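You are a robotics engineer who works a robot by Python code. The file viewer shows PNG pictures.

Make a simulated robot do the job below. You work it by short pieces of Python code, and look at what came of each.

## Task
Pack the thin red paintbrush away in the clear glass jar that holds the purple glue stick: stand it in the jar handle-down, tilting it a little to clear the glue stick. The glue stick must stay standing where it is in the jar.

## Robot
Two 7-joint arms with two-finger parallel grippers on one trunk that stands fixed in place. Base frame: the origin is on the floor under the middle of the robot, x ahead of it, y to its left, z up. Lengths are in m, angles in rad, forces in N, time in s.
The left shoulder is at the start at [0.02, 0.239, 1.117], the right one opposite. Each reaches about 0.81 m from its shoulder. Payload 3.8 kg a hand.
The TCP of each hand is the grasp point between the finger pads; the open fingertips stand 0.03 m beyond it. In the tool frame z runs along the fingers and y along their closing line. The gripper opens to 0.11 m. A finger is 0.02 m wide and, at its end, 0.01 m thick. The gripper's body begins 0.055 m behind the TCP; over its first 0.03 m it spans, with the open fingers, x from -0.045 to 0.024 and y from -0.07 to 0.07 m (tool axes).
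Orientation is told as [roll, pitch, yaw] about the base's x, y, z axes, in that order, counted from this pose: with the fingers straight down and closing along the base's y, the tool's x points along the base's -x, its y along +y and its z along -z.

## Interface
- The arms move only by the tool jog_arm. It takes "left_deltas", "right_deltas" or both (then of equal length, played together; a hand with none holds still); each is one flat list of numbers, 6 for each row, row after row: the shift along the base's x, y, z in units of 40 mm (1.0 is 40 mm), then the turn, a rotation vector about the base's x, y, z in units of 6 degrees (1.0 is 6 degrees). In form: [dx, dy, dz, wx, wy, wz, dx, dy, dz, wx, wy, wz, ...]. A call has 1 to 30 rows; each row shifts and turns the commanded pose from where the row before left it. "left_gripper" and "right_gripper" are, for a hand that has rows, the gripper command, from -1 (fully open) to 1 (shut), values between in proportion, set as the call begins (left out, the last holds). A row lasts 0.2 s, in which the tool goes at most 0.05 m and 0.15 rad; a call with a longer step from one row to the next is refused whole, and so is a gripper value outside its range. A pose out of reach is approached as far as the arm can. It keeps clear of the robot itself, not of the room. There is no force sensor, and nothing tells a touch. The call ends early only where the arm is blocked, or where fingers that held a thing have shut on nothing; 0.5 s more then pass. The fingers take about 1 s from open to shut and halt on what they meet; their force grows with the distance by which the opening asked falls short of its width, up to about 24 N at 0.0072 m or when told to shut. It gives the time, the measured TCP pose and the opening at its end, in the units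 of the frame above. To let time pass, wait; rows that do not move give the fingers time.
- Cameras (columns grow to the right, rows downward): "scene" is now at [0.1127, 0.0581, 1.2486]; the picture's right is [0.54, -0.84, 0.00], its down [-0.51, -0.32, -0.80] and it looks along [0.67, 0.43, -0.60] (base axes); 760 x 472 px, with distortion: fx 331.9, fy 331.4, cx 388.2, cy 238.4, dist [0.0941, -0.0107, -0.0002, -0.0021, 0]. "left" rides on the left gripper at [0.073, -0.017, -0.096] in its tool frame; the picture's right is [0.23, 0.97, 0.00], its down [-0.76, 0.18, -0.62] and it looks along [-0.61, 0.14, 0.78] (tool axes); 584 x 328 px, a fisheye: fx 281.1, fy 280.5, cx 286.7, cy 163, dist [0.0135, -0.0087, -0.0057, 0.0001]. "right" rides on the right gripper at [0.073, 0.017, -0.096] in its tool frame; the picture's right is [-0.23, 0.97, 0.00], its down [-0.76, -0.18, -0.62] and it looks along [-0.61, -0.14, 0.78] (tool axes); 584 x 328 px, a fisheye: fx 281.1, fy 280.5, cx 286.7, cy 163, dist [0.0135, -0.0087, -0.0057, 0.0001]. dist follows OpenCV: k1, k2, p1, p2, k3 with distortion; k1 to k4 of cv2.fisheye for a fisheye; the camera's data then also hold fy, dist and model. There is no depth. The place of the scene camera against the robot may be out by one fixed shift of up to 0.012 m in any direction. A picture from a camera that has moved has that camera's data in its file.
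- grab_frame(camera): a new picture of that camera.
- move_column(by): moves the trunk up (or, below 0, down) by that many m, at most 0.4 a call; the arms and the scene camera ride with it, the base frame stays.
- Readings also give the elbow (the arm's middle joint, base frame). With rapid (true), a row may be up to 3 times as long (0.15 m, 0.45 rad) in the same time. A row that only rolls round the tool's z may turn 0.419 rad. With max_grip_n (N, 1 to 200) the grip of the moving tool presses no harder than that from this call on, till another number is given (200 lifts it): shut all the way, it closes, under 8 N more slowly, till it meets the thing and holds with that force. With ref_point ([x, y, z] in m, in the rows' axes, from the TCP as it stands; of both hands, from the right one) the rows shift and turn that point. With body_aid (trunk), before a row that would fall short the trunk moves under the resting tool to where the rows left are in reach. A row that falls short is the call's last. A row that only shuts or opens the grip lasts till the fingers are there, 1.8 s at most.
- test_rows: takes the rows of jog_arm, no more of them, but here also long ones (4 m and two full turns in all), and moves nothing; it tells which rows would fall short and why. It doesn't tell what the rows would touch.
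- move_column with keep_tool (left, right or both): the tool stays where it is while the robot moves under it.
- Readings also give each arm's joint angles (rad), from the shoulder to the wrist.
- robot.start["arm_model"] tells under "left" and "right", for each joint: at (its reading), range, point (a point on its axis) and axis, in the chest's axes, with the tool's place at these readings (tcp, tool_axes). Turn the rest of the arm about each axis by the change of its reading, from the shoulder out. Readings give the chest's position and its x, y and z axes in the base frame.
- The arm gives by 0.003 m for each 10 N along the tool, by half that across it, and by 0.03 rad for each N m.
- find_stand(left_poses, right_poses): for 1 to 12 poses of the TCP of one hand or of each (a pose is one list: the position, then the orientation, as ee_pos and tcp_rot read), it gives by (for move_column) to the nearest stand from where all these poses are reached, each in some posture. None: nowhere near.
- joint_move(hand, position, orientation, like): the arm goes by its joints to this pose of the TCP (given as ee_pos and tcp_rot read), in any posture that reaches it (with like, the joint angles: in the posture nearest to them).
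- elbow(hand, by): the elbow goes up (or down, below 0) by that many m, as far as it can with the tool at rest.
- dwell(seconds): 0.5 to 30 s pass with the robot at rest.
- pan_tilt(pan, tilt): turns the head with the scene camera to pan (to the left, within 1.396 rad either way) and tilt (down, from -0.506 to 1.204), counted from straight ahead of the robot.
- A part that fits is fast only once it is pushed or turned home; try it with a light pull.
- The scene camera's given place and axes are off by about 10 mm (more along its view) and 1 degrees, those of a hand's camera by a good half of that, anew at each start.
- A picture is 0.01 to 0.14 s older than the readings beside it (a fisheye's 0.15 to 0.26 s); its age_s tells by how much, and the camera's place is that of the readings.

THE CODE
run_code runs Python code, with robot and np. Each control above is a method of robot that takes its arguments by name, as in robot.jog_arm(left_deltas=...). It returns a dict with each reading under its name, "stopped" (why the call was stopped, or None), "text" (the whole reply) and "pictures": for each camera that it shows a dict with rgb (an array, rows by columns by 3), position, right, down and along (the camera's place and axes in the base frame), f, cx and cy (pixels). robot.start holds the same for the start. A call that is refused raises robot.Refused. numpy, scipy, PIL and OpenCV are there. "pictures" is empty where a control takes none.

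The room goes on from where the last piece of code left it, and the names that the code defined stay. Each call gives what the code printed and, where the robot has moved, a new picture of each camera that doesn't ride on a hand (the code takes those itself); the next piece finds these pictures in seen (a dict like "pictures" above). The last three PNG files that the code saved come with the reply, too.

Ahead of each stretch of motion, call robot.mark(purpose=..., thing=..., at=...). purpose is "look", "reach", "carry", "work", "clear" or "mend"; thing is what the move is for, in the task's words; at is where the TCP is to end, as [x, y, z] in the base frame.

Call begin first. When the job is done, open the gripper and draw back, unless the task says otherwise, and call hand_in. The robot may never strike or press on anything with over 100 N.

Request:
begin()

```text
The code runs in /workdir/runs/start0.
t: 0.0
left_ee_pos: [0.2773, 0.3543, 1.0427]
left_tcp_rot: [-0.001, 0.0, -0.001]
left_opening: 0.1099
left_joint angles: [1.009, 1.381, -0.508, 2.311, 1.852, -2.011, 0.939]
left_elbow: [0.0968, 0.5539, 1.0946]
right_ee_pos: [0.4217, 0.002, 1.1179]
right_tcp_rot: [0.0, 0.001, 0.0]
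right_opening: 0.1099
right_joint angles: [1.759, 0.145, -1.216, 1.438, -1.422, 1.969, -1.784]
right_elbow: [0.3318, -0.2566, 1.186]
trunk travel left (down, up): [-0.214, 0.356]
chest position: [0.0001, -0.0005, 1.1173]
chest axes: [[1.0, 0.0, 0.0], [0.0, 1.0, 0.0], [0.0, 0.0, 1.0]]
head pan, tilt: [0.565, 0.646]
at 0 s; pictures: scene
```

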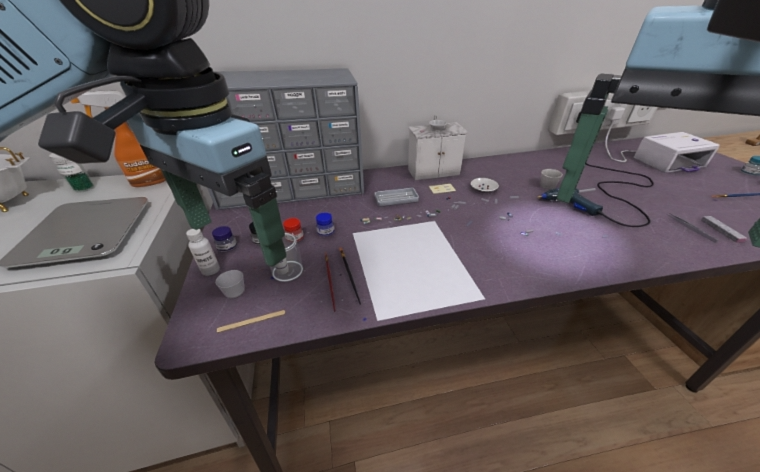

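```python
from PIL import Image
import cv2
print(robot.start.keys())
print(robot.start['arm_model'])
P={}
for c in ['scene','left','right']:
    r=robot.grab_frame(camera=c)
    p=r['pictures'][c];P[c]=p
    print(c,{k:v for k,v in p.items() if k!='rgb'})
    im=Image.fromarray(p['rgb']);im=im.resize((im.width*2,im.height*2),Image.LANCZOS);im.save(c+'.png')
```

```text
dict_keys(['stopped', 'text', 't', 'left_ee_pos', 'left_tcp_rot', 'left_opening', 'left_joint angles', 'left_elbow', 'right_ee_pos', 'right_tcp_rot', 'right_opening', 'right_joint angles', 'right_elbow', 'trunk travel left (down, up)', 'chest position', 'chest axes', 'head pan, tilt', 'pictures', 'arm_model'])
{'left': {'at': [1.00793, 1.37986, -0.50876, 2.31134, 1.85232, -2.0101, 0.93846], 'range': [[-1.15192, 2.96706], [-0.40143, 2.56563], [-2.56563, 2.56563], [0.03491, 2.51327], [-2.86234, 2.86234], [-2.00713, 2.00713], [-3.00197, 3.00197]], 'point': [[0.02, 0.1698, 0.0], [0.02, 0.2388, 0.0], [0.0355, 0.3338, -0.0098], [0.0975, 0.5526, -0.0183], [0.1692, 0.5026, 0.0296], [0.2773, 0.3548, 0.1156], [0.2773, 0.3548, 0.0606]], 'axis': [[0.0, -1.0, 0.0], [0.5336, 0.0, 0.8458], [-0.1605, -0.9818, 0.1012], [0.4654, -0.1657, -0.8695], [-0.5342, 0.7307, -0.4252], [-0.8072, -0.5902, -0.0002], [-0.0001, -0.0002, 1.0]], 'slides': [False, False, False, False, False, False, False], 'tcp': [0.2773, 0.3548, -0.0744], 'tool_axes': [[-1.0, 0.0009, -0.0001], [0.0009, 1.0, 0.0002], [0.0001, 0.0002, -1.0]]}, 'right': {'at': [1.75964, 0.14504, -1.21632, 1.43885, -1.42279, 1.96891, -1.78425], 'range': [[-1.15192, 2.96706], [-0.40143, 2.56563], [-2.56563, 2.56563], [0.03491, 2.51327], [-2.86234, 2.86234], [-2.00713, 2.00713], [-3.00197, 3.00197]], 'point': [[0.02, -0.1698, 0.0], [0.02, -0.2388, 0.0], [0.114, -0.2528, 0.018],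 [0.3354, -0.258, 0.0707], [0.3822, -0.18, 0.1117], [0.4217, 0.0023, 0.1901], [0.4217, 0.0023, 0.1351]], 'axis': [[0.0, -1.0, 0.0], [0.1877, 0.0, -0.9822], [0.9719, -0.1445, 0.1858], [-0.2253, -0.3435, 0.9117], [0.1952, 0.9009, 0.3877], [-0.9773, 0.2118, 0.0], [0.0, 0.0, -1.0]], 'slides': [False, False, False, False, False, False, False], 'tcp': [0.4217, 0.0023, 0.0001], 'tool_axes': [[-1.0, 0.0, 0.0], [0.0, 1.0, 0.0], [0.0, 0.0, -1.0]]}}
scene {'position': array([0.1127, 0.0581, 1.2486]), 'right': array([ 0.5359, -0.8443,  0.    ]), 'down': array([-0.5086, -0.3228, -0.7982]), 'along': array([ 0.6739,  0.4278, -0.6024]), 'f': 331.9, 'cx': 388.2, 'cy': 238.4, 'fy': 331.4, 'dist': array([ 0.0941, -0.0107, -0.0002, -0.0021,  0.    ]), 'model': 'radial', 'age_s': 0.021}
left {'position': array([0.2044, 0.3374, 1.1391]), 'right': array([-2.267e-01,  9.740e-01,  1.000e-04]), 'down': array([0.7616, 0.1773, 0.6233]), 'along': array([ 0.607 ,  0.1414, -0.782 ]), 'f': 281.1, 'cx': 286.7, 'cy': 163.0, 'fy': 280.5, 'dist': array([ 0.0135, -0.0087, -0.0057,  0.0001]), 'model': 'fisheye', 'age_s': 0.233}
right {'position': array([0.35  , 0.0213, 1.2128]), 'right': array([ 2.271e-01,  9.738e-01, -2.000e-04]), 'down': array([ 0.7615, -0.1775,  0.6234]), 'along': array([ 0.6071, -0.1417, -0.782 ]), 'f': 281.1, 'cx': 286.7, 'cy': 163.0, 'fy': 280.5, 'dist': array([ 0.0135, -0.0087, -0.0057,  0.0001]), 'model': 'fisheye', 'age_s': 0.241}
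at 0 s; pictures: scene.png, left.png, right.png
```

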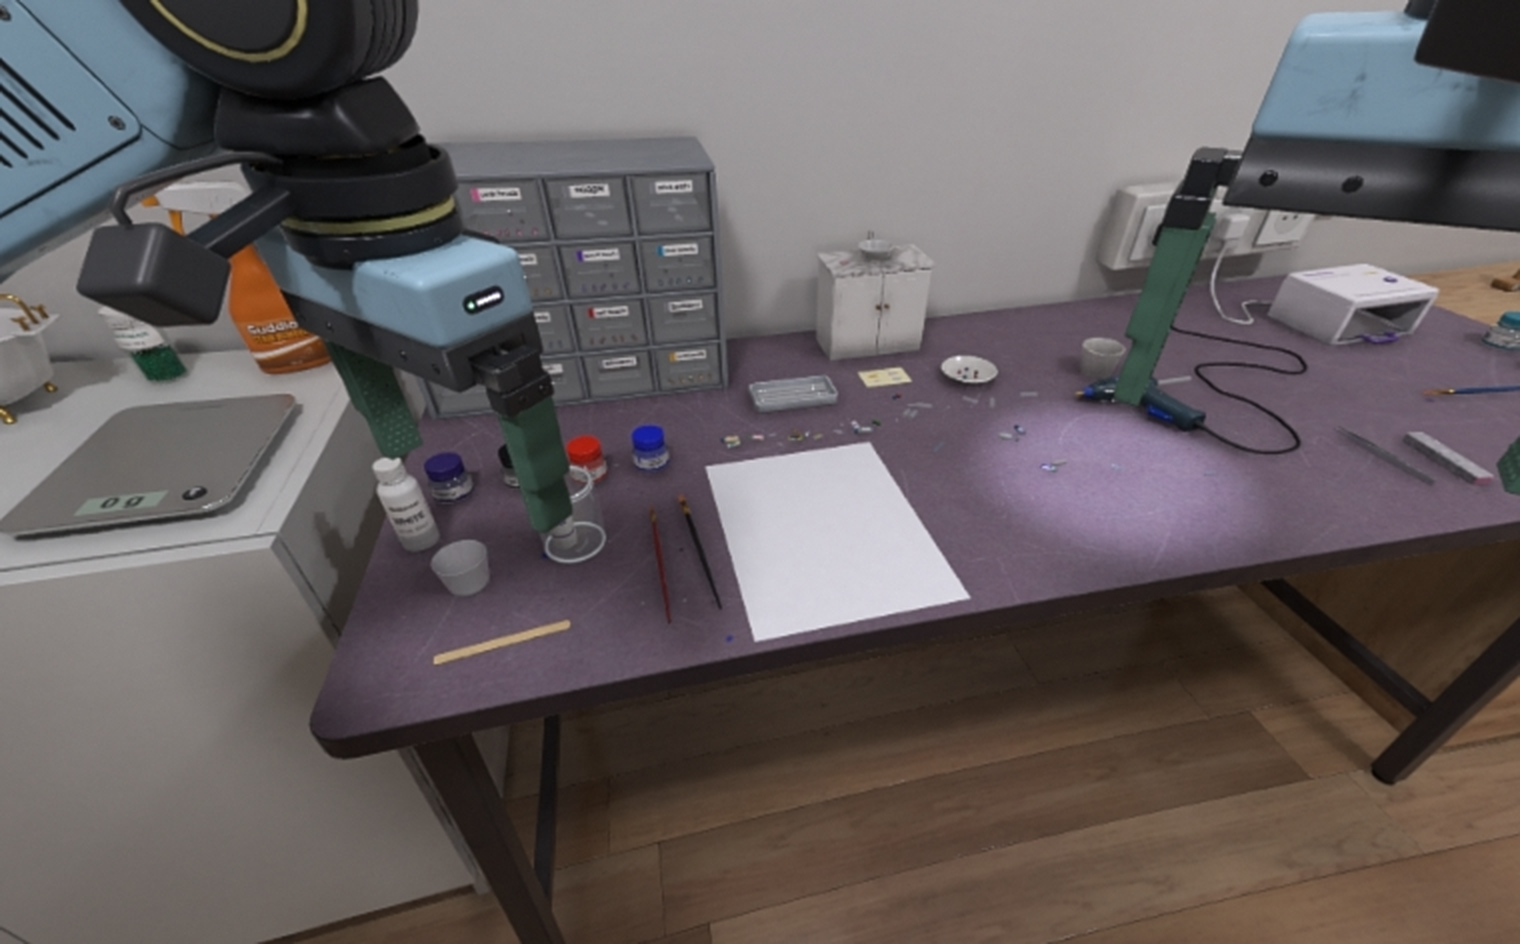

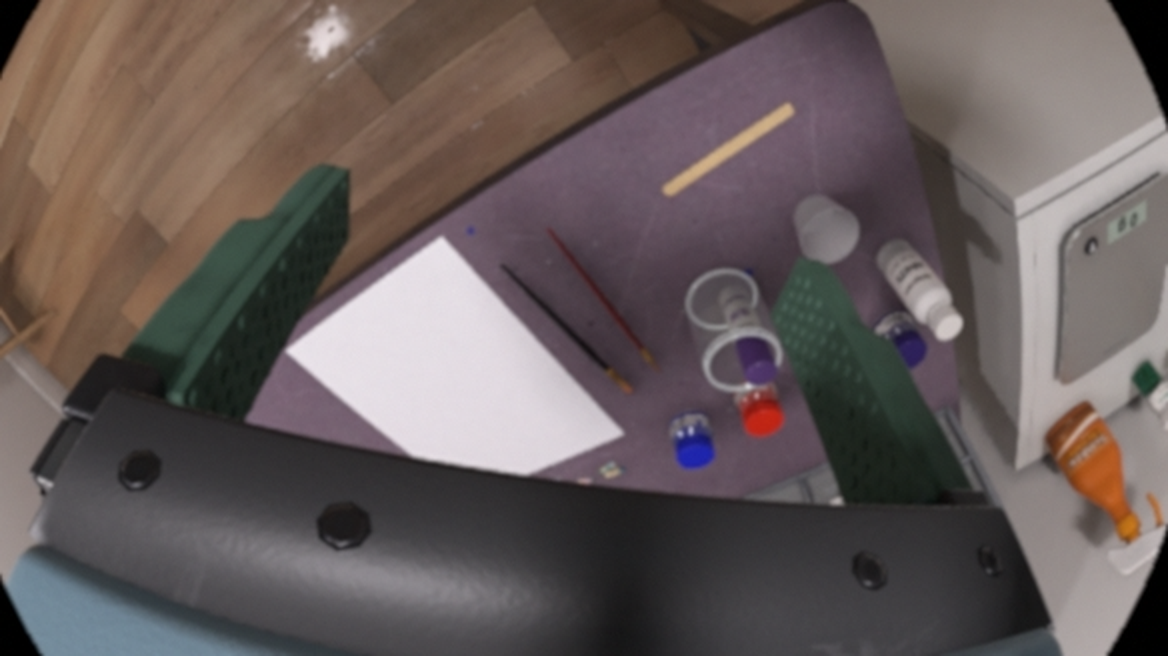

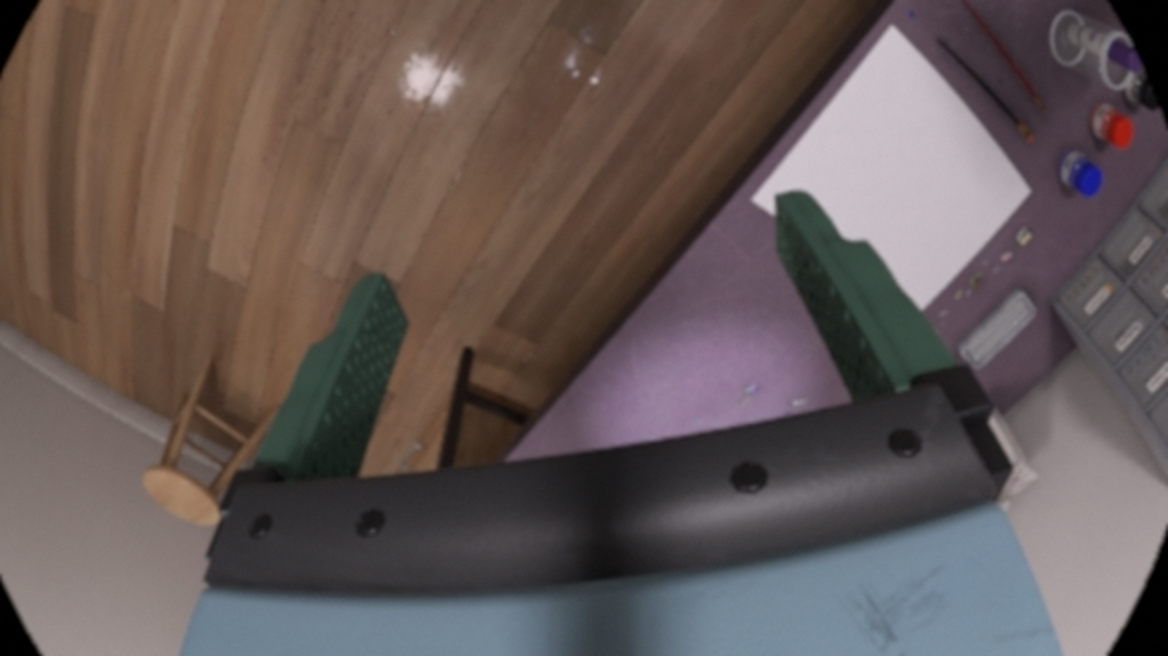

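```python
from scipy.spatial.transform import Rotation as Rot
def ray(p,u,v):
    K=np.array([[p['f'],0,p['cx']],[0,p['fy'],p['cy']],[0,0,1.]])
    pt=np.array([[[u,v]]],float)
    if p['model']=='fisheye': x=cv2.fisheye.undistortPoints(pt,K,np.array(p['dist'],float))[0,0]
    else: x=cv2.undistortPoints(pt,K,np.array(p['dist'],float))[0,0]
    d=x[0]*p['right']+x[1]*p['down']+p['along']
    return np.array(p['position'],float),d/np.linalg.norm(d)
def proj(p,X):
    X=np.atleast_2d(np.array(X,float))-p['position']
    c=np.stack([X@p['right'],X@p['down'],X@p['along']],1)
    K=np.array([[p['f'],0,p['cx']],[0,p['fy'],p['cy']],[0,0,1.]])
    if p['model']=='fisheye': o=cv2.fisheye.projectPoints(c[None],np.zeros(3),np.zeros(3),K,np.array(p['dist'],float))[0]
    else: o=cv2.projectPoints(c,np.zeros(3),np.zeros(3),K,np.array(p['dist'],float))[0]
    return o.reshape(-1,2)
def tri(obs):
    A=np.zeros((3,3));b=np.zeros(3);R=[]
    for p,u,v in obs:
        o,d=ray(p,u,v);M=np.eye(3)-np.outer(d,d);A+=M;b+=M@o;R.append((o,M))
    X=np.linalg.solve(A,b)
    return X,[float(np.round(np.linalg.norm(M@(X-o)),4)) for o,M in R]
def onz(p,u,v,z):
    o,d=ray(p,u,v);return o+d*(z-o[2])/d[2]
def crop(p,x0,y0,x1,y1,s,name,pts=None,grid=10):
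    im=Image.fromarray(p['rgb']).crop((x0,y0,x1,y1)).resize(((x1-x0)*s,(y1-y0)*s),Image.BICUBIC)
    a=np.array(im).copy()
    if grid:
      for x in range((x0//grid+1)*grid,x1,grid):
        X=int((x-x0+.5)*s);cv2.line(a,(X,0),(X,8),(255,255,0),1)
        if x%(2*grid)==0: cv2.putText(a,str(x),(X-12,20),0,.4,(255,255,0),1)
      for y in range((y0//grid+1)*grid,y1,grid):
        Y=int((y-y0+.5)*s);cv2.line(a,(0,Y),(8,Y),(255,255,0),1)
        if y%(2*grid)==0: cv2.putText(a,str(y),(10,Y+4),0,.4,(255,255,0),1)
    if pts is not None:
        for u,v in pts: cv2.circle(a,(int((u-x0+.5)*s),int((v-y0+.5)*s)),2,(0,255,0),-1)
    Image.fromarray(a).save(name)
crop(P['scene'],250,210,400,330,8,'a.png')
crop(P['left'],210,90,410,240,6,'b.png')
crop(P['right'],434,0,584,120,8,'c.png')
```

```text
at 0 s; pictures: a.png, b.png, c.png
```

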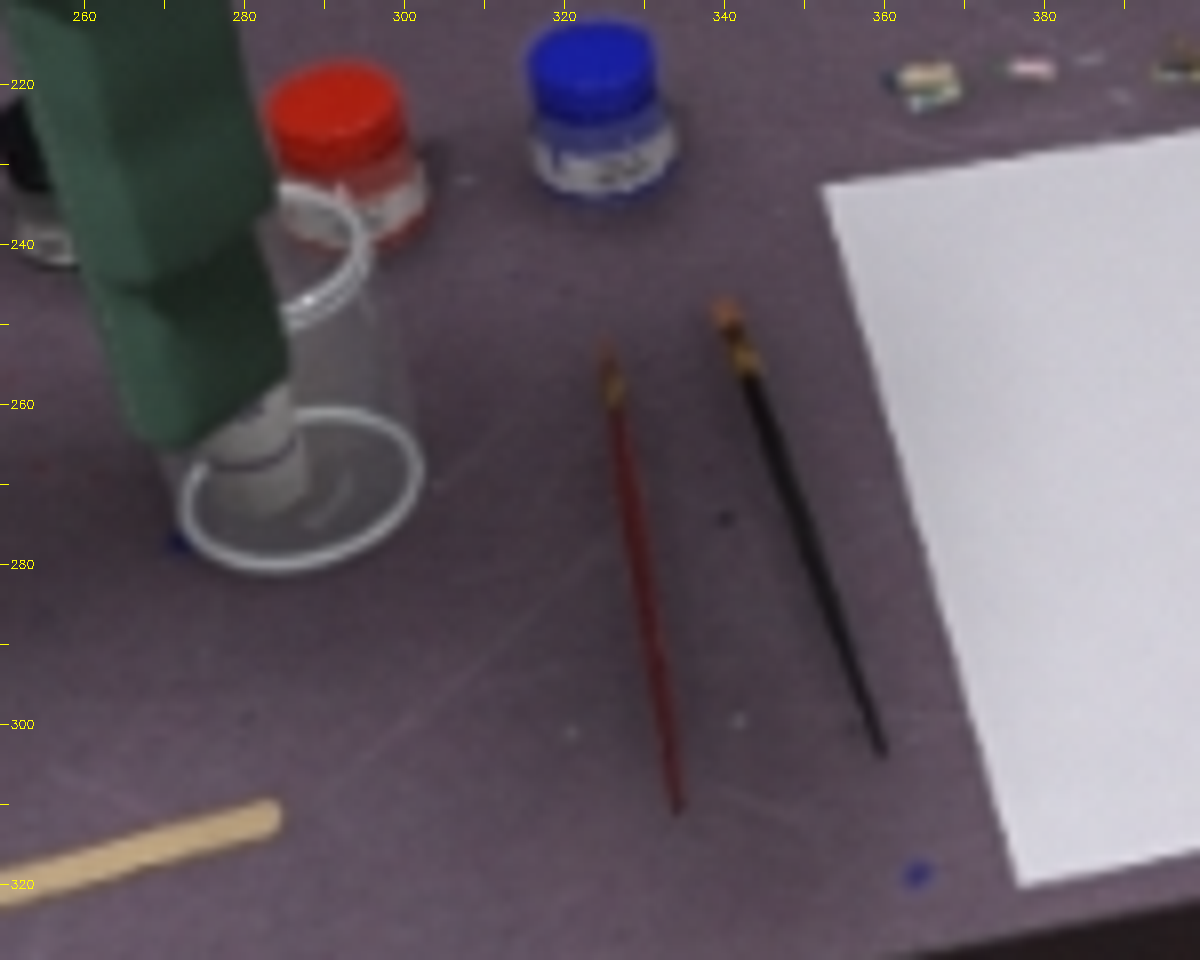

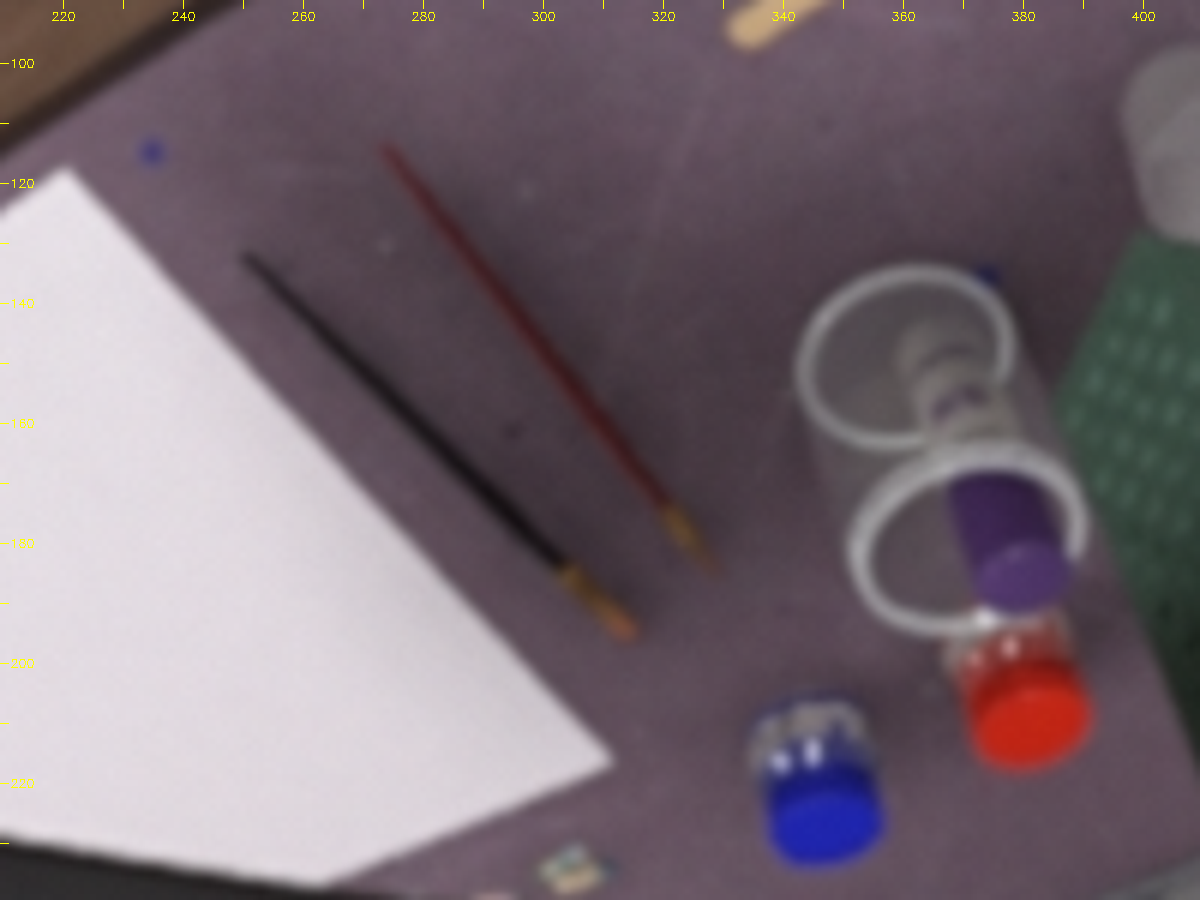

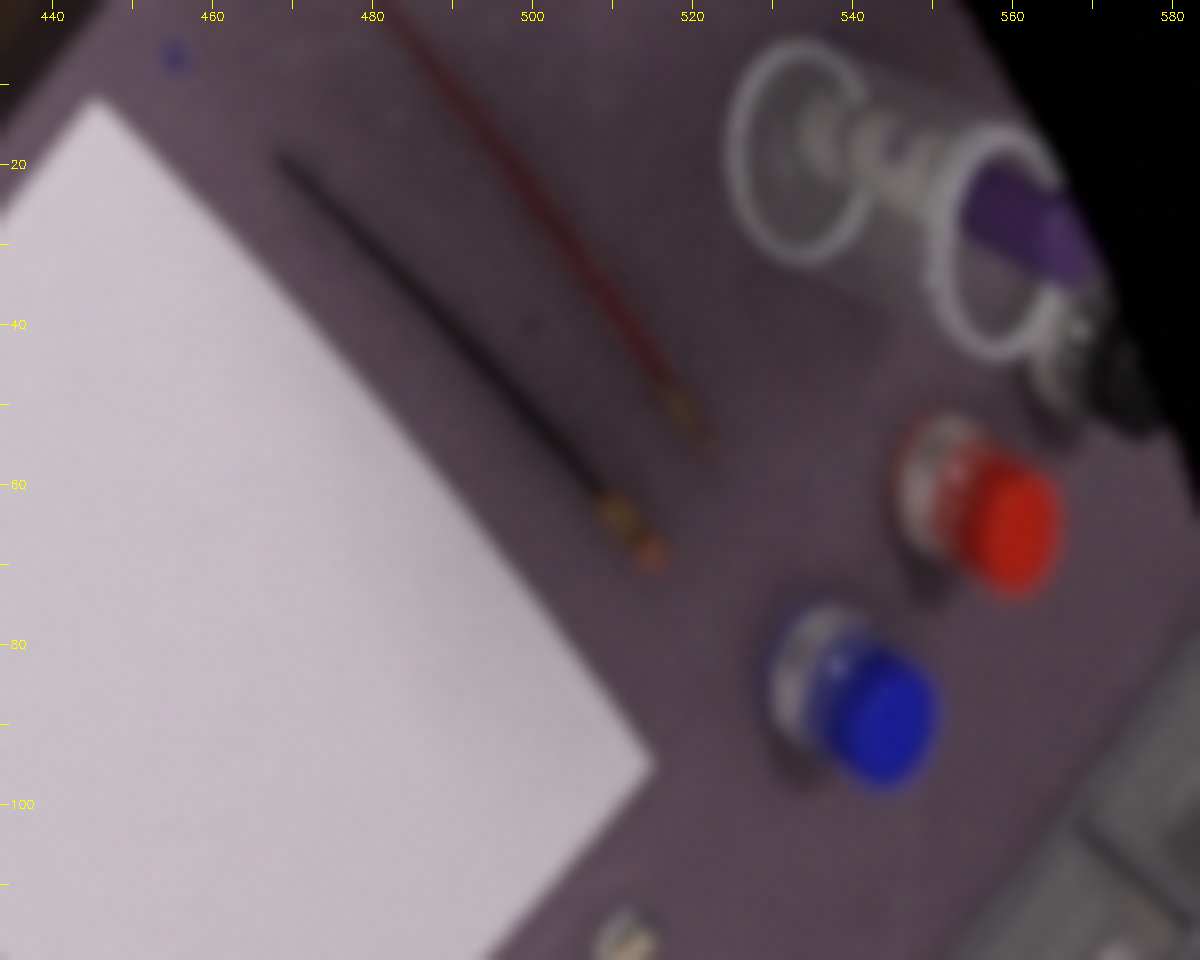

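```python
S,L,R_=P['scene'],P['left'],P['right']
def cs(x,y): return (S,250+x/8-.5,210+y/8-.5)
def cl(x,y): return (L,210+x/6-.5,90+y/6-.5)
def cr(x,y): return (R_,434+x/8-.5,0+y/8-.5)
feat={
'paperNL':[cs(1018,888),cl(67,166),cr(94,96)],
'paperFL':[cs(821,185),cl(615,763),cr(657,766)],
'paperNR':[(S,969.5/2-.5,597.5/2-.5),(L,286/2-.5,351/2-.5),(R_,751/2-.5,200/2-.5)],
'bluedot':[cs(917,875),cl(152,152),cr(175,57)],
'blackend':[cs(882,757),cl(243,254),cr(274,153)],
'blackfer':[cs(749,375),cl(564,567),cr(604,494)],
'redend':[cs(678,813),cl(384,145)],
'redfer':[cs(616,408),cl(670,510),cr(669,386)],
'redtip':[cs(606,340),cl(718,577),cr(714,462)],
'jarbot':[cs(302,490),cl(906,357),cr(800,152)],
'jartop':[cl(968,540),cr(998,243)],
'bluecap':[cs(592,56),cl(826,826),cr(893,720)],
'redcap':[cs(335,99),cl(1031,726),cr(1022,529)],
'gluetop':[cl(1023,577),cr(1073,240)],
}
for k,o in feat.items():
    X,e=tri(o);print(k,X.round(4),e, [tri([o[i],o[j]])[0].round(3) for i in range(len(o)) for j in range(i)] if len(o)>2 else '')
```

```text
paperNL [0.4433 0.2856 0.7482] [0.0079, 0.0041, 0.0058] [array([0.431, 0.285, 0.767]), array([0.45 , 0.294, 0.736]), array([0.446, 0.283, 0.741])]
paperFL [0.6445 0.4975 0.7425] [0.0091, 0.0013, 0.0081] [array([0.623, 0.488, 0.765]), array([0.652, 0.507, 0.733]), array([0.649, 0.497, 0.735])]
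paperNR [0.5962 0.136  0.757 ] [0.0064, 0.0009, 0.0057] [array([0.587, 0.14 , 0.767]), array([0.599, 0.137, 0.754]), array([0.6  , 0.132, 0.751])]
bluedot [0.4347 0.3081 0.7473] [0.008, 0.0042, 0.0058] [array([0.422, 0.307, 0.767]), array([0.442, 0.318, 0.733]), array([0.437, 0.306, 0.74 ])]
blackend [0.4597 0.3366 0.7471] [0.0081, 0.0027, 0.006] [array([0.446, 0.334, 0.767]), array([0.466, 0.346, 0.735]), array([0.463, 0.334, 0.74 ])]
blackfer [0.5541 0.4538 0.7468] [0.0094, 0.003, 0.0068] [array([0.533, 0.444, 0.771]), array([0.562, 0.464, 0.737]), array([0.558, 0.453, 0.739])]
redend [0.4067 0.3638 0.7674] [0.0013, 0.0013] 
redfer [0.5265 0.4809 0.7418] [0.0093, 0.0023, 0.0072] [array([0.507, 0.47 , 0.768]), array([0.532, 0.49 , 0.733]), array([0.53 , 0.481, 0.733])]
redtip [0.5506 0.5053 0.7401] [0.0093, 0.0017, 0.0078] [array([0.53 , 0.493, 0.767]), array([0.557, 0.516, 0.73 ]), array([0.554, 0.505, 0.732])]
jarbot [0.4596 0.5371 0.7341] [0.0098, 0.0037, 0.0067] [array([0.438, 0.517, 0.768]), array([0.465, 0.549, 0.725]), array([0.463, 0.538, 0.724])]
jartop [0.4633 0.5384 0.8067] [0.0014, 0.0014] 
bluecap [0.6157 0.5617 0.7833] [0.0099, 0.0013, 0.0099] [array([0.594, 0.548, 0.807]), array([0.62 , 0.569, 0.777]), array([0.619, 0.562, 0.776])]
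redcap [0.5583 0.6147 0.7801] [0.0099, 0.0011, 0.0091] [array([0.535, 0.594, 0.808]), array([0.561, 0.621, 0.775]), array([0.561, 0.616, 0.772])]
gluetop [0.4542 0.5448 0.8295] [0.0015, 0.0015]
at 0 s; pictures: none, as the robot has not moved
```

```python
R0=np.diag([-1.,1,-1])
def Rrpy(r): return Rot.from_euler('xyz',r).as_matrix()@R0
def rpy(R): return Rot.from_matrix(R@R0.T).as_euler('xyz')
def rows_from(poses):
    out=[]
    for (p0,Ra),(p1,Rb) in zip(poses[:-1],poses[1:]):
        out+=list((p1-p0)/0.04)+list(Rot.from_matrix(Rb@Ra.T).as_rotvec()/np.radians(6))
    return [float(x) for x in out]
st=robot.start
p_start=np.array(st['left_ee_pos']);R_start=Rrpy(st['left_tcp_rot'])
yaw=np.radians(46);u=np.array([np.cos(yaw),np.sin(yaw),0]);v=np.array([-u[1],u[0],0])
for a in [0,8,15,20]:
    Rg=Rrpy([0,np.radians(a),yaw])
    tip=np.array([0.51,0.465,0.752]);pg=tip-0.03*Rg[:,2]
    print(a,Rg[:,2].round(2),pg.round(3))
    r=robot.test_rows(left_deltas=rows_from([(p_start,R_start),(pg+[0,0,0.12],Rg),(pg,Rg)]))
    print(r['text'])
for nm,o in {'cabcorner':[(S,275/2,537/2),(L,1017/2,205/2)],'cupbot':[(S,468/2,580/2),(L,820/2,215/2)],'bottletop':[(S,387/2,464/2),(L,948/2,324/2)],'stickL':[(S,435/2,660/2),(L,792/2,108/2)]}.items():
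    print(nm,tri(o))
crop(P['scene'],160,150,310,280,7,'a.png')
crop(P['left'],60,60,210,220,6,'b.png')
crop(P['left'],370,110,520,270,6,'c.png')
```

```text
0 [ 0.  0. -1.] [0.51  0.465 0.782]
every row is in reach
8 [-0.1  -0.1  -0.99] [0.513 0.468 0.782]
every row is in reach
15 [-0.18 -0.19 -0.97] [0.515 0.471 0.781]
every row is in reach
20 [-0.24 -0.25 -0.94] [0.517 0.472 0.78 ]
left hand would fall short: row 2 (row 2: the arm is stretched; short by 0.028 m and 0.0 rad; the last pose is in reach with the trunk moved by -0.05 m; with body_aid the robot looks for a place from which the rows are in reach)
cabcorner (array([0.25797273, 0.67233973, 0.84169253]), [0.0043, 0.0043])
cupbot (array([0.34611081, 0.56929269, 0.76299924]), [0.0034, 0.0034])
bottletop (array([0.35499325, 0.64944501, 0.86795895]), [0.003, 0.003])
stickL (array([0.27052571, 0.50901054, 0.76609984]), [0.0022, 0.0022])
at 0 s; pictures: scene, a.png, b.png, c.png
```

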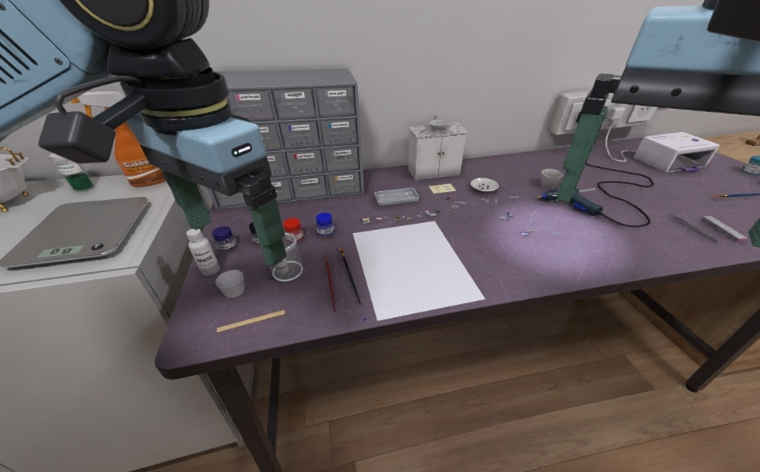

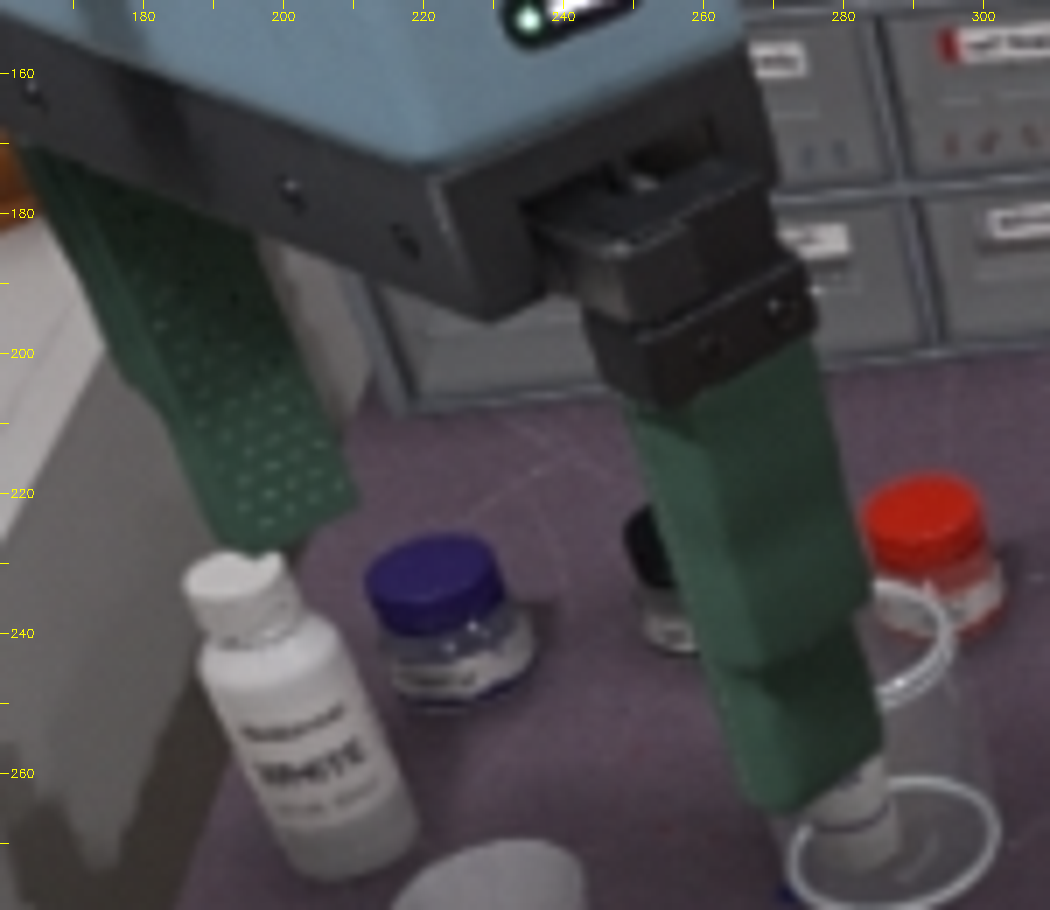

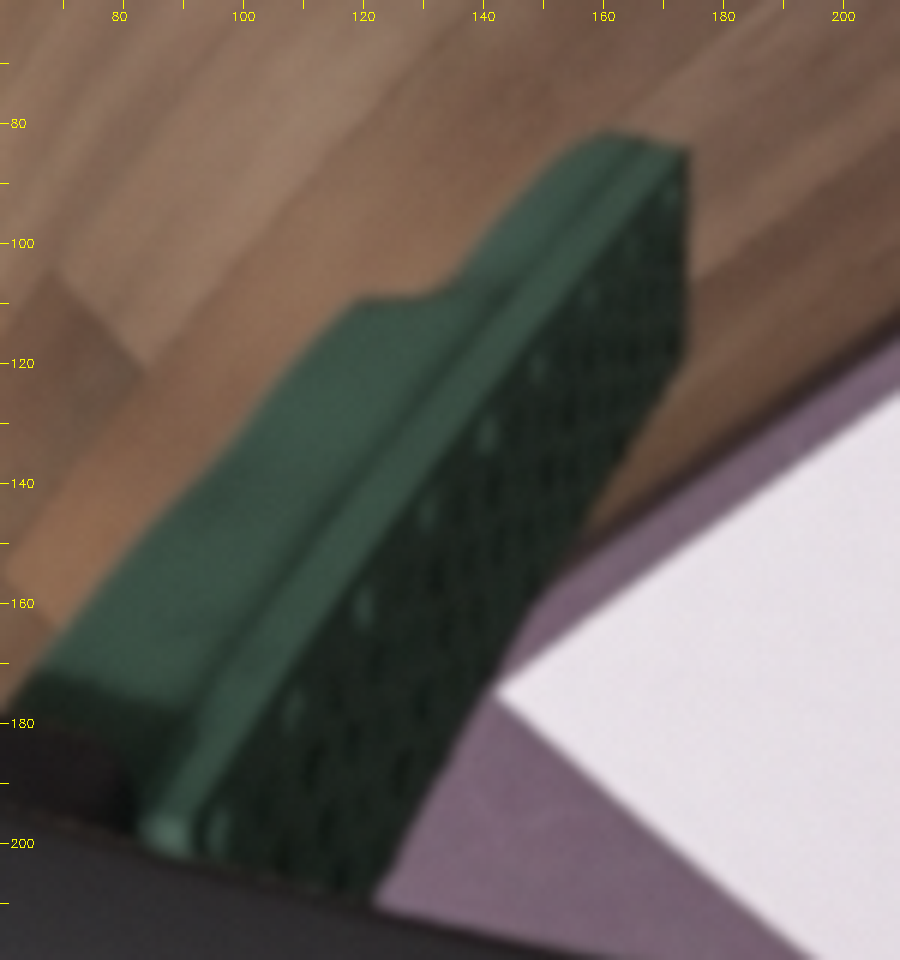

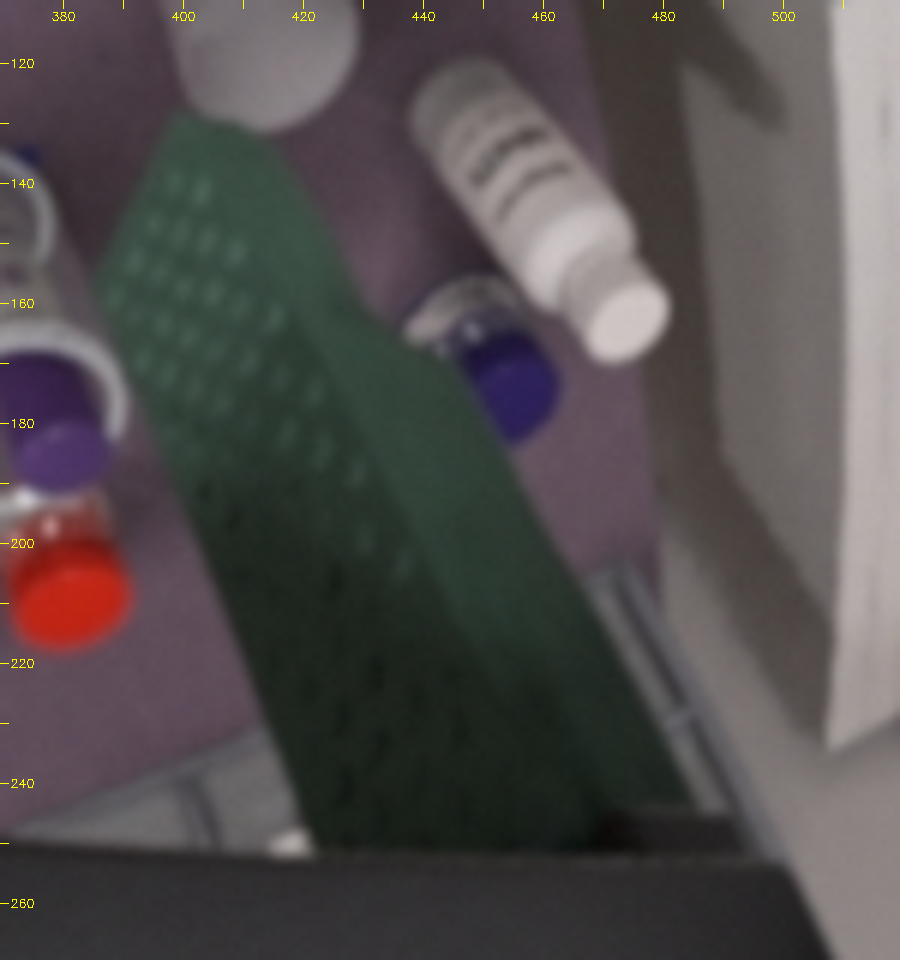

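```python
tips=np.array([[.01,-.055,.03],[-.01,-.055,.03],[.01,.055,.03],[-.01,.055,.03]])
W=p_start+tips@R_start.T
print(proj(L,W).round(1));print(proj(S,W).round(1))
def Rbrush(a,b,hy):
    # tool orientation so that the brush axis (handle->bristles) is b; the hand heads along yaw hy; a = grasp lean
    bt=np.array([-np.cos(a),0,-np.sin(a)]);nt=np.array([-np.sin(a),0,np.cos(a)])
    h=np.array([np.cos(hy),np.sin(hy),0]);n=h-b*(h@b);n/=np.linalg.norm(n)
    return np.stack([b,n,np.cross(b,n)],1)@np.stack([bt,nt,np.cross(bt,nt)],1).T
a=np.radians(10)
Rg=Rrpy([0,a,yaw]);print(Rg.T@u)
pg=np.array([0.51,0.465,0.752])-0.03*Rg[:,2]
for hy in [0,15,30,46]:
    b=np.array([0,0,1.])*np.cos(.25)-v*np.sin(.25)
    Rf=Rbrush(a,b,np.radians(hy))
    foot=np.array([0.455,0.525,0.757]);pf=foot+0.13*b-0.028*Rf[:,2]
    r=robot.test_rows(left_deltas=rows_from([(p_start,R_start),(pg+[0,0,0.12],Rg),(pg,Rg),(pg+[0,0,0.08],Rg),(pf+0.11*b,Rf),(pf,Rf),(pf-0.08*Rf[:,2]+[0,0,.03],Rf)]))
    print(hy,pf.round(3),Rf[:,2].round(2),r['text'])
```

```text
[[184.2  88.1]
 [182.9 121.5]
 [388.1 130.1]
 [374.1 158.1]]
[[271.8 269. ]
 [286.4 258.3]
 [204.1 235.2]
 [219.8 226.9]]
[-9.84807753e-01 -2.61011121e-19 -1.73648178e-01]
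0 [0.452 0.501 0.893] [ 0.94  0.06 -0.34] every row is in reach
15 [0.453 0.494 0.891] [ 0.91  0.31 -0.29] every row is in reach
30 [0.455 0.488 0.889] [ 0.81  0.53 -0.23] every row is in reach
46 [0.46  0.482 0.888] [ 0.65  0.74 -0.17] every row is in reach
at 0 s; pictures: scene
```

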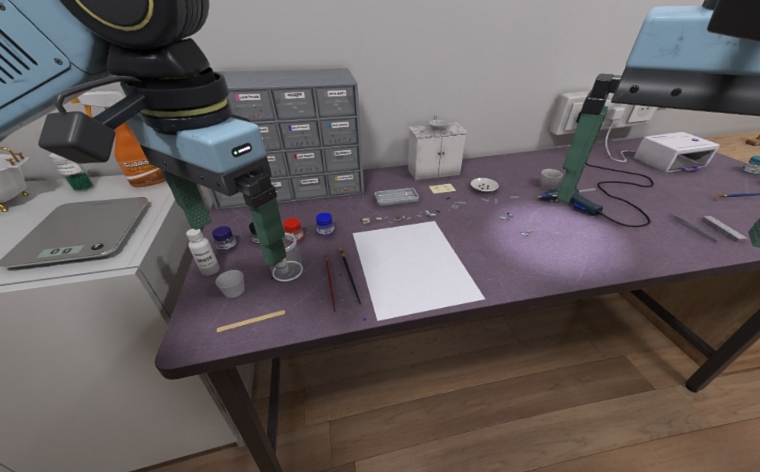

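```python
from scipy.optimize import least_squares
def corr(p,c):
    A=np.stack([p['right'],p['down'],p['along']],1)
    U,_,Vt=np.linalg.svd(A);A=U@Vt
    B=A@Rot.from_rotvec(c[3:]).as_matrix()
    q=dict(p);q['position']=p['position']+A@c[:3];q['right'],q['down'],q['along']=B.T.copy()
    return q
S['cam']=0;L['cam']=1;R_['cam']=2
pr=np.array(st['right_ee_pos']);Rr=Rrpy(st['right_tcp_rot'])
# known points: (pic, tcp, R, (sx, y), u, v)
known=[(L,p_start,R_start,(1,-.055),174.3,84),(L,p_start,R_start,(-1,-.055),173.7,119),(L,p_start,R_start,(1,.055),399,128),(L,p_start,R_start,(-1,.055),385.3,156),
(R_,pr,Rr,(1,-.055),191.5,137),(R_,pr,Rr,(-1,-.055),203.5,161),(R_,pr,Rr,(1,.055),387.5,96),(R_,pr,Rr,(-1,.055),388,124),
(S,p_start,R_start,(1,.055),196,229),(S,p_start,R_start,(-1,.055),210.7,221.5),(S,p_start,R_start,(1,-.055),266.8,264)]
feat['stickL']=[(S,435/2-.5,660/2-.5),(L,792/2-.5,108/2-.5)]
feat['bottletop']=[(S,160+235/7-.5,150+577/7-.5),(L,370+626/6-.5,110+322/6-.5)]
feat['purplecap']=[(S,160+431/7-.5,150+567/7-.5),(L,370+519/6-.5,110+402/6-.5)]
feat['darkdot']=[cs(726,518),cl(514,430),cr(531,324)]
feat['w1']=[cs(740,721),cl(386,245)]
feat['w2']=[cs(572,732),cl(526,191)]
hts={'paperNL':0,'paperFL':0,'paperNR':0,'bluedot':0,'darkdot':0,'w1':0,'w2':0,'stickL':.001,'blackend':.003,'blackfer':.004,'redend':.003,'redfer':.003,'redtip':.003}
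def BA(feat,known,hts,sig={}):
    names=list(feat)
    x0=np.concatenate([np.zeros(18),[.75,.01]]+[tri(feat[n])[0] for n in names])
    def res(x,verbose=False):
        C=x[:18].reshape(3,6);zt=x[18];w=x[19];X=x[20:].reshape(-1,3);r=[];cache={}
        def g(p):
            if id(p) not in cache: cache[id(p)]=corr(p,C[p['cam']])
            return cache[id(p)]
        for i in range(3):
            k=1 if i==0 else .6
            r+=list(C[i]/(k*np.array([.009,.009,.015,.014,.014,.014])))
        r.append((w-.01)/.0007)
        for n,Xi in zip(names,X):
            e=[proj(g(p),Xi)[0]-[uu,vv] for p,uu,vv in feat[n]]
            r+=list(np.concatenate(e)/sig.get(n,.5))
            if n in hts: r.append((Xi[2]-zt-hts[n])/(.0003 if hts[n]==0 else .001))
            if verbose: print(n,Xi.round(4),np.linalg.norm(e,axis=1).round(1))
        for p,t,Rm,(sx,y),uu,vv in known:
            e=proj(g(p),t+Rm@[sx*w,y,.03])[0]-[uu,vv];r+=list(e/.8)
            if verbose: print('k',p['cam'],e.round(1))
        return np.array(r)
    s=least_squares(res,x0,x_scale=.01,diff_step=None)
    res(s.x,True);cov=np.linalg.inv(s.jac.T@s.jac)
    print('C',s.x[:18].reshape(3,6).round(4),'zt',s.x[18],np.sqrt(cov[18,18]),'w',s.x[19])
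    return s.x[:18].reshape(3,6),s.x[18],dict(zip(names,s.x[20:].reshape(-1,3)))
C,zt,X=BA(feat,known,hts,{'redtip':1.5,'stickL':1.5,'gluetop':1})
```

```text
paperNL [0.4423 0.2844 0.7438] [0.2 0.3 0.1]
paperFL [0.639  0.4883 0.7438] [0.3 0.2 0.3]
paperNR [0.6001 0.1337 0.7438] [0.6 0.1 0.5]
bluedot [0.4335 0.3066 0.7438] [0.2 0.3 0.3]
blackend [0.4573 0.3337 0.7464] [0.5 0.6 0.4]
blackfer [0.5498 0.4466 0.748 ] [0.2 0.5 0.5]
redend [0.4176 0.3647 0.7466] [0.3 0.2]
redfer [0.5209 0.4713 0.7466] [0.2 0.1 0.1]
redtip [0.5434 0.4936 0.7468] [0.5 0.5 0.3]
jarbot [0.4543 0.5238 0.7428] [0.2 0.1 0.2]
jartop [0.4542 0.5228 0.8223] [0.2 0.2]
bluecap [0.6071 0.5475 0.7885] [0.2 0.4 0.5]
redcap [0.5488 0.5954 0.7892] [0.2 0.3 0.3]
gluetop [0.445  0.5281 0.8447] [0.3 0.3]
stickL [0.2802 0.5153 0.7448] [0.3 0.3]
bottletop [0.3773 0.675  0.8363] [0.2 0.2]
purplecap [0.4599 0.7378 0.7623] [0.5 0.4]
darkdot [0.5036 0.4192 0.7438] [0.2 0.2 0.1]
w1 [0.4492 0.3713 0.7438] [0. 0.]
w2 [0.425  0.404  0.7438] [0.1 0.1]
k 1 [-0.2  0.4]
k 1 [ 0.1 -0.6]
k 1 [ 0.2 -0. ]
k 1 [-0.2  0.2]
k 2 [-0.2 -0.7]
k 2 [ 0.  -0.3]
k 2 [-0.3  0. ]
k 2 [0.4 1. ]
k 0 [0.3 0.5]
k 0 [0.3 0.3]
k 0 [-0.7 -0.6]
C [[ 0.0004  0.0025  0.0058 -0.0113  0.011   0.0044]
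 [-0.0004 -0.0004  0.0148  0.0018 -0.0049  0.0131]
 [-0.0038 -0.0016 -0.0078 -0.0003  0.0006  0.0036]] zt 0.7438222486696654 0.0028531822848946874 w 0.009111122728875534
at 0 s; pictures: none, as the robot has not moved
```

```python
Lc=corr(L,C[1]);Sc=corr(S,C[0]);Rc=corr(R_,C[2])
for uv in [(55,194),(501,254)]:
    print(R_start.T@(onz(Lc,*uv,p_start[2]+.055)-p_start))
print(R_start.T@(tri([(Lc,55,194),(Sc,229.5,195.3)])[0]-p_start))
for uv in [(236/2,484/2),(940/2,384/2)]:
    print(Rr.T@(onz(Rc,*uv,pr[2]+.055)-pr))
def circ(c,r,z,n=24):
    t=np.linspace(0,2*np.pi,n,endpoint=False);return np.stack([c[0]+r*np.cos(t),c[1]+r*np.sin(t),np.full(n,z)],1)
pts=np.vstack([circ(X['jartop'],.03,.8223),circ(X['jarbot'],.03,.744),circ(X['gluetop'],.011,.8447,10)])
crop(L,320,120,420,210,9,'a.png',proj(Lc,pts))
crop(S,30,20,330,280,4,'b.png',proj(Sc,pts),grid=20)
crop(S,540,0,760,260,4,'c.png',grid=20)
```

```text
[ 0.02377638 -0.05337341 -0.05494665]
[ 0.02281857  0.05257759 -0.05505261]
[ 0.02251064 -0.05402537 -0.05498143]
[ 0.02434256 -0.05197359 -0.05497568]
[ 0.02277202  0.05394989 -0.05497726]
at 0 s; pictures: a.png, b.png, c.png
```

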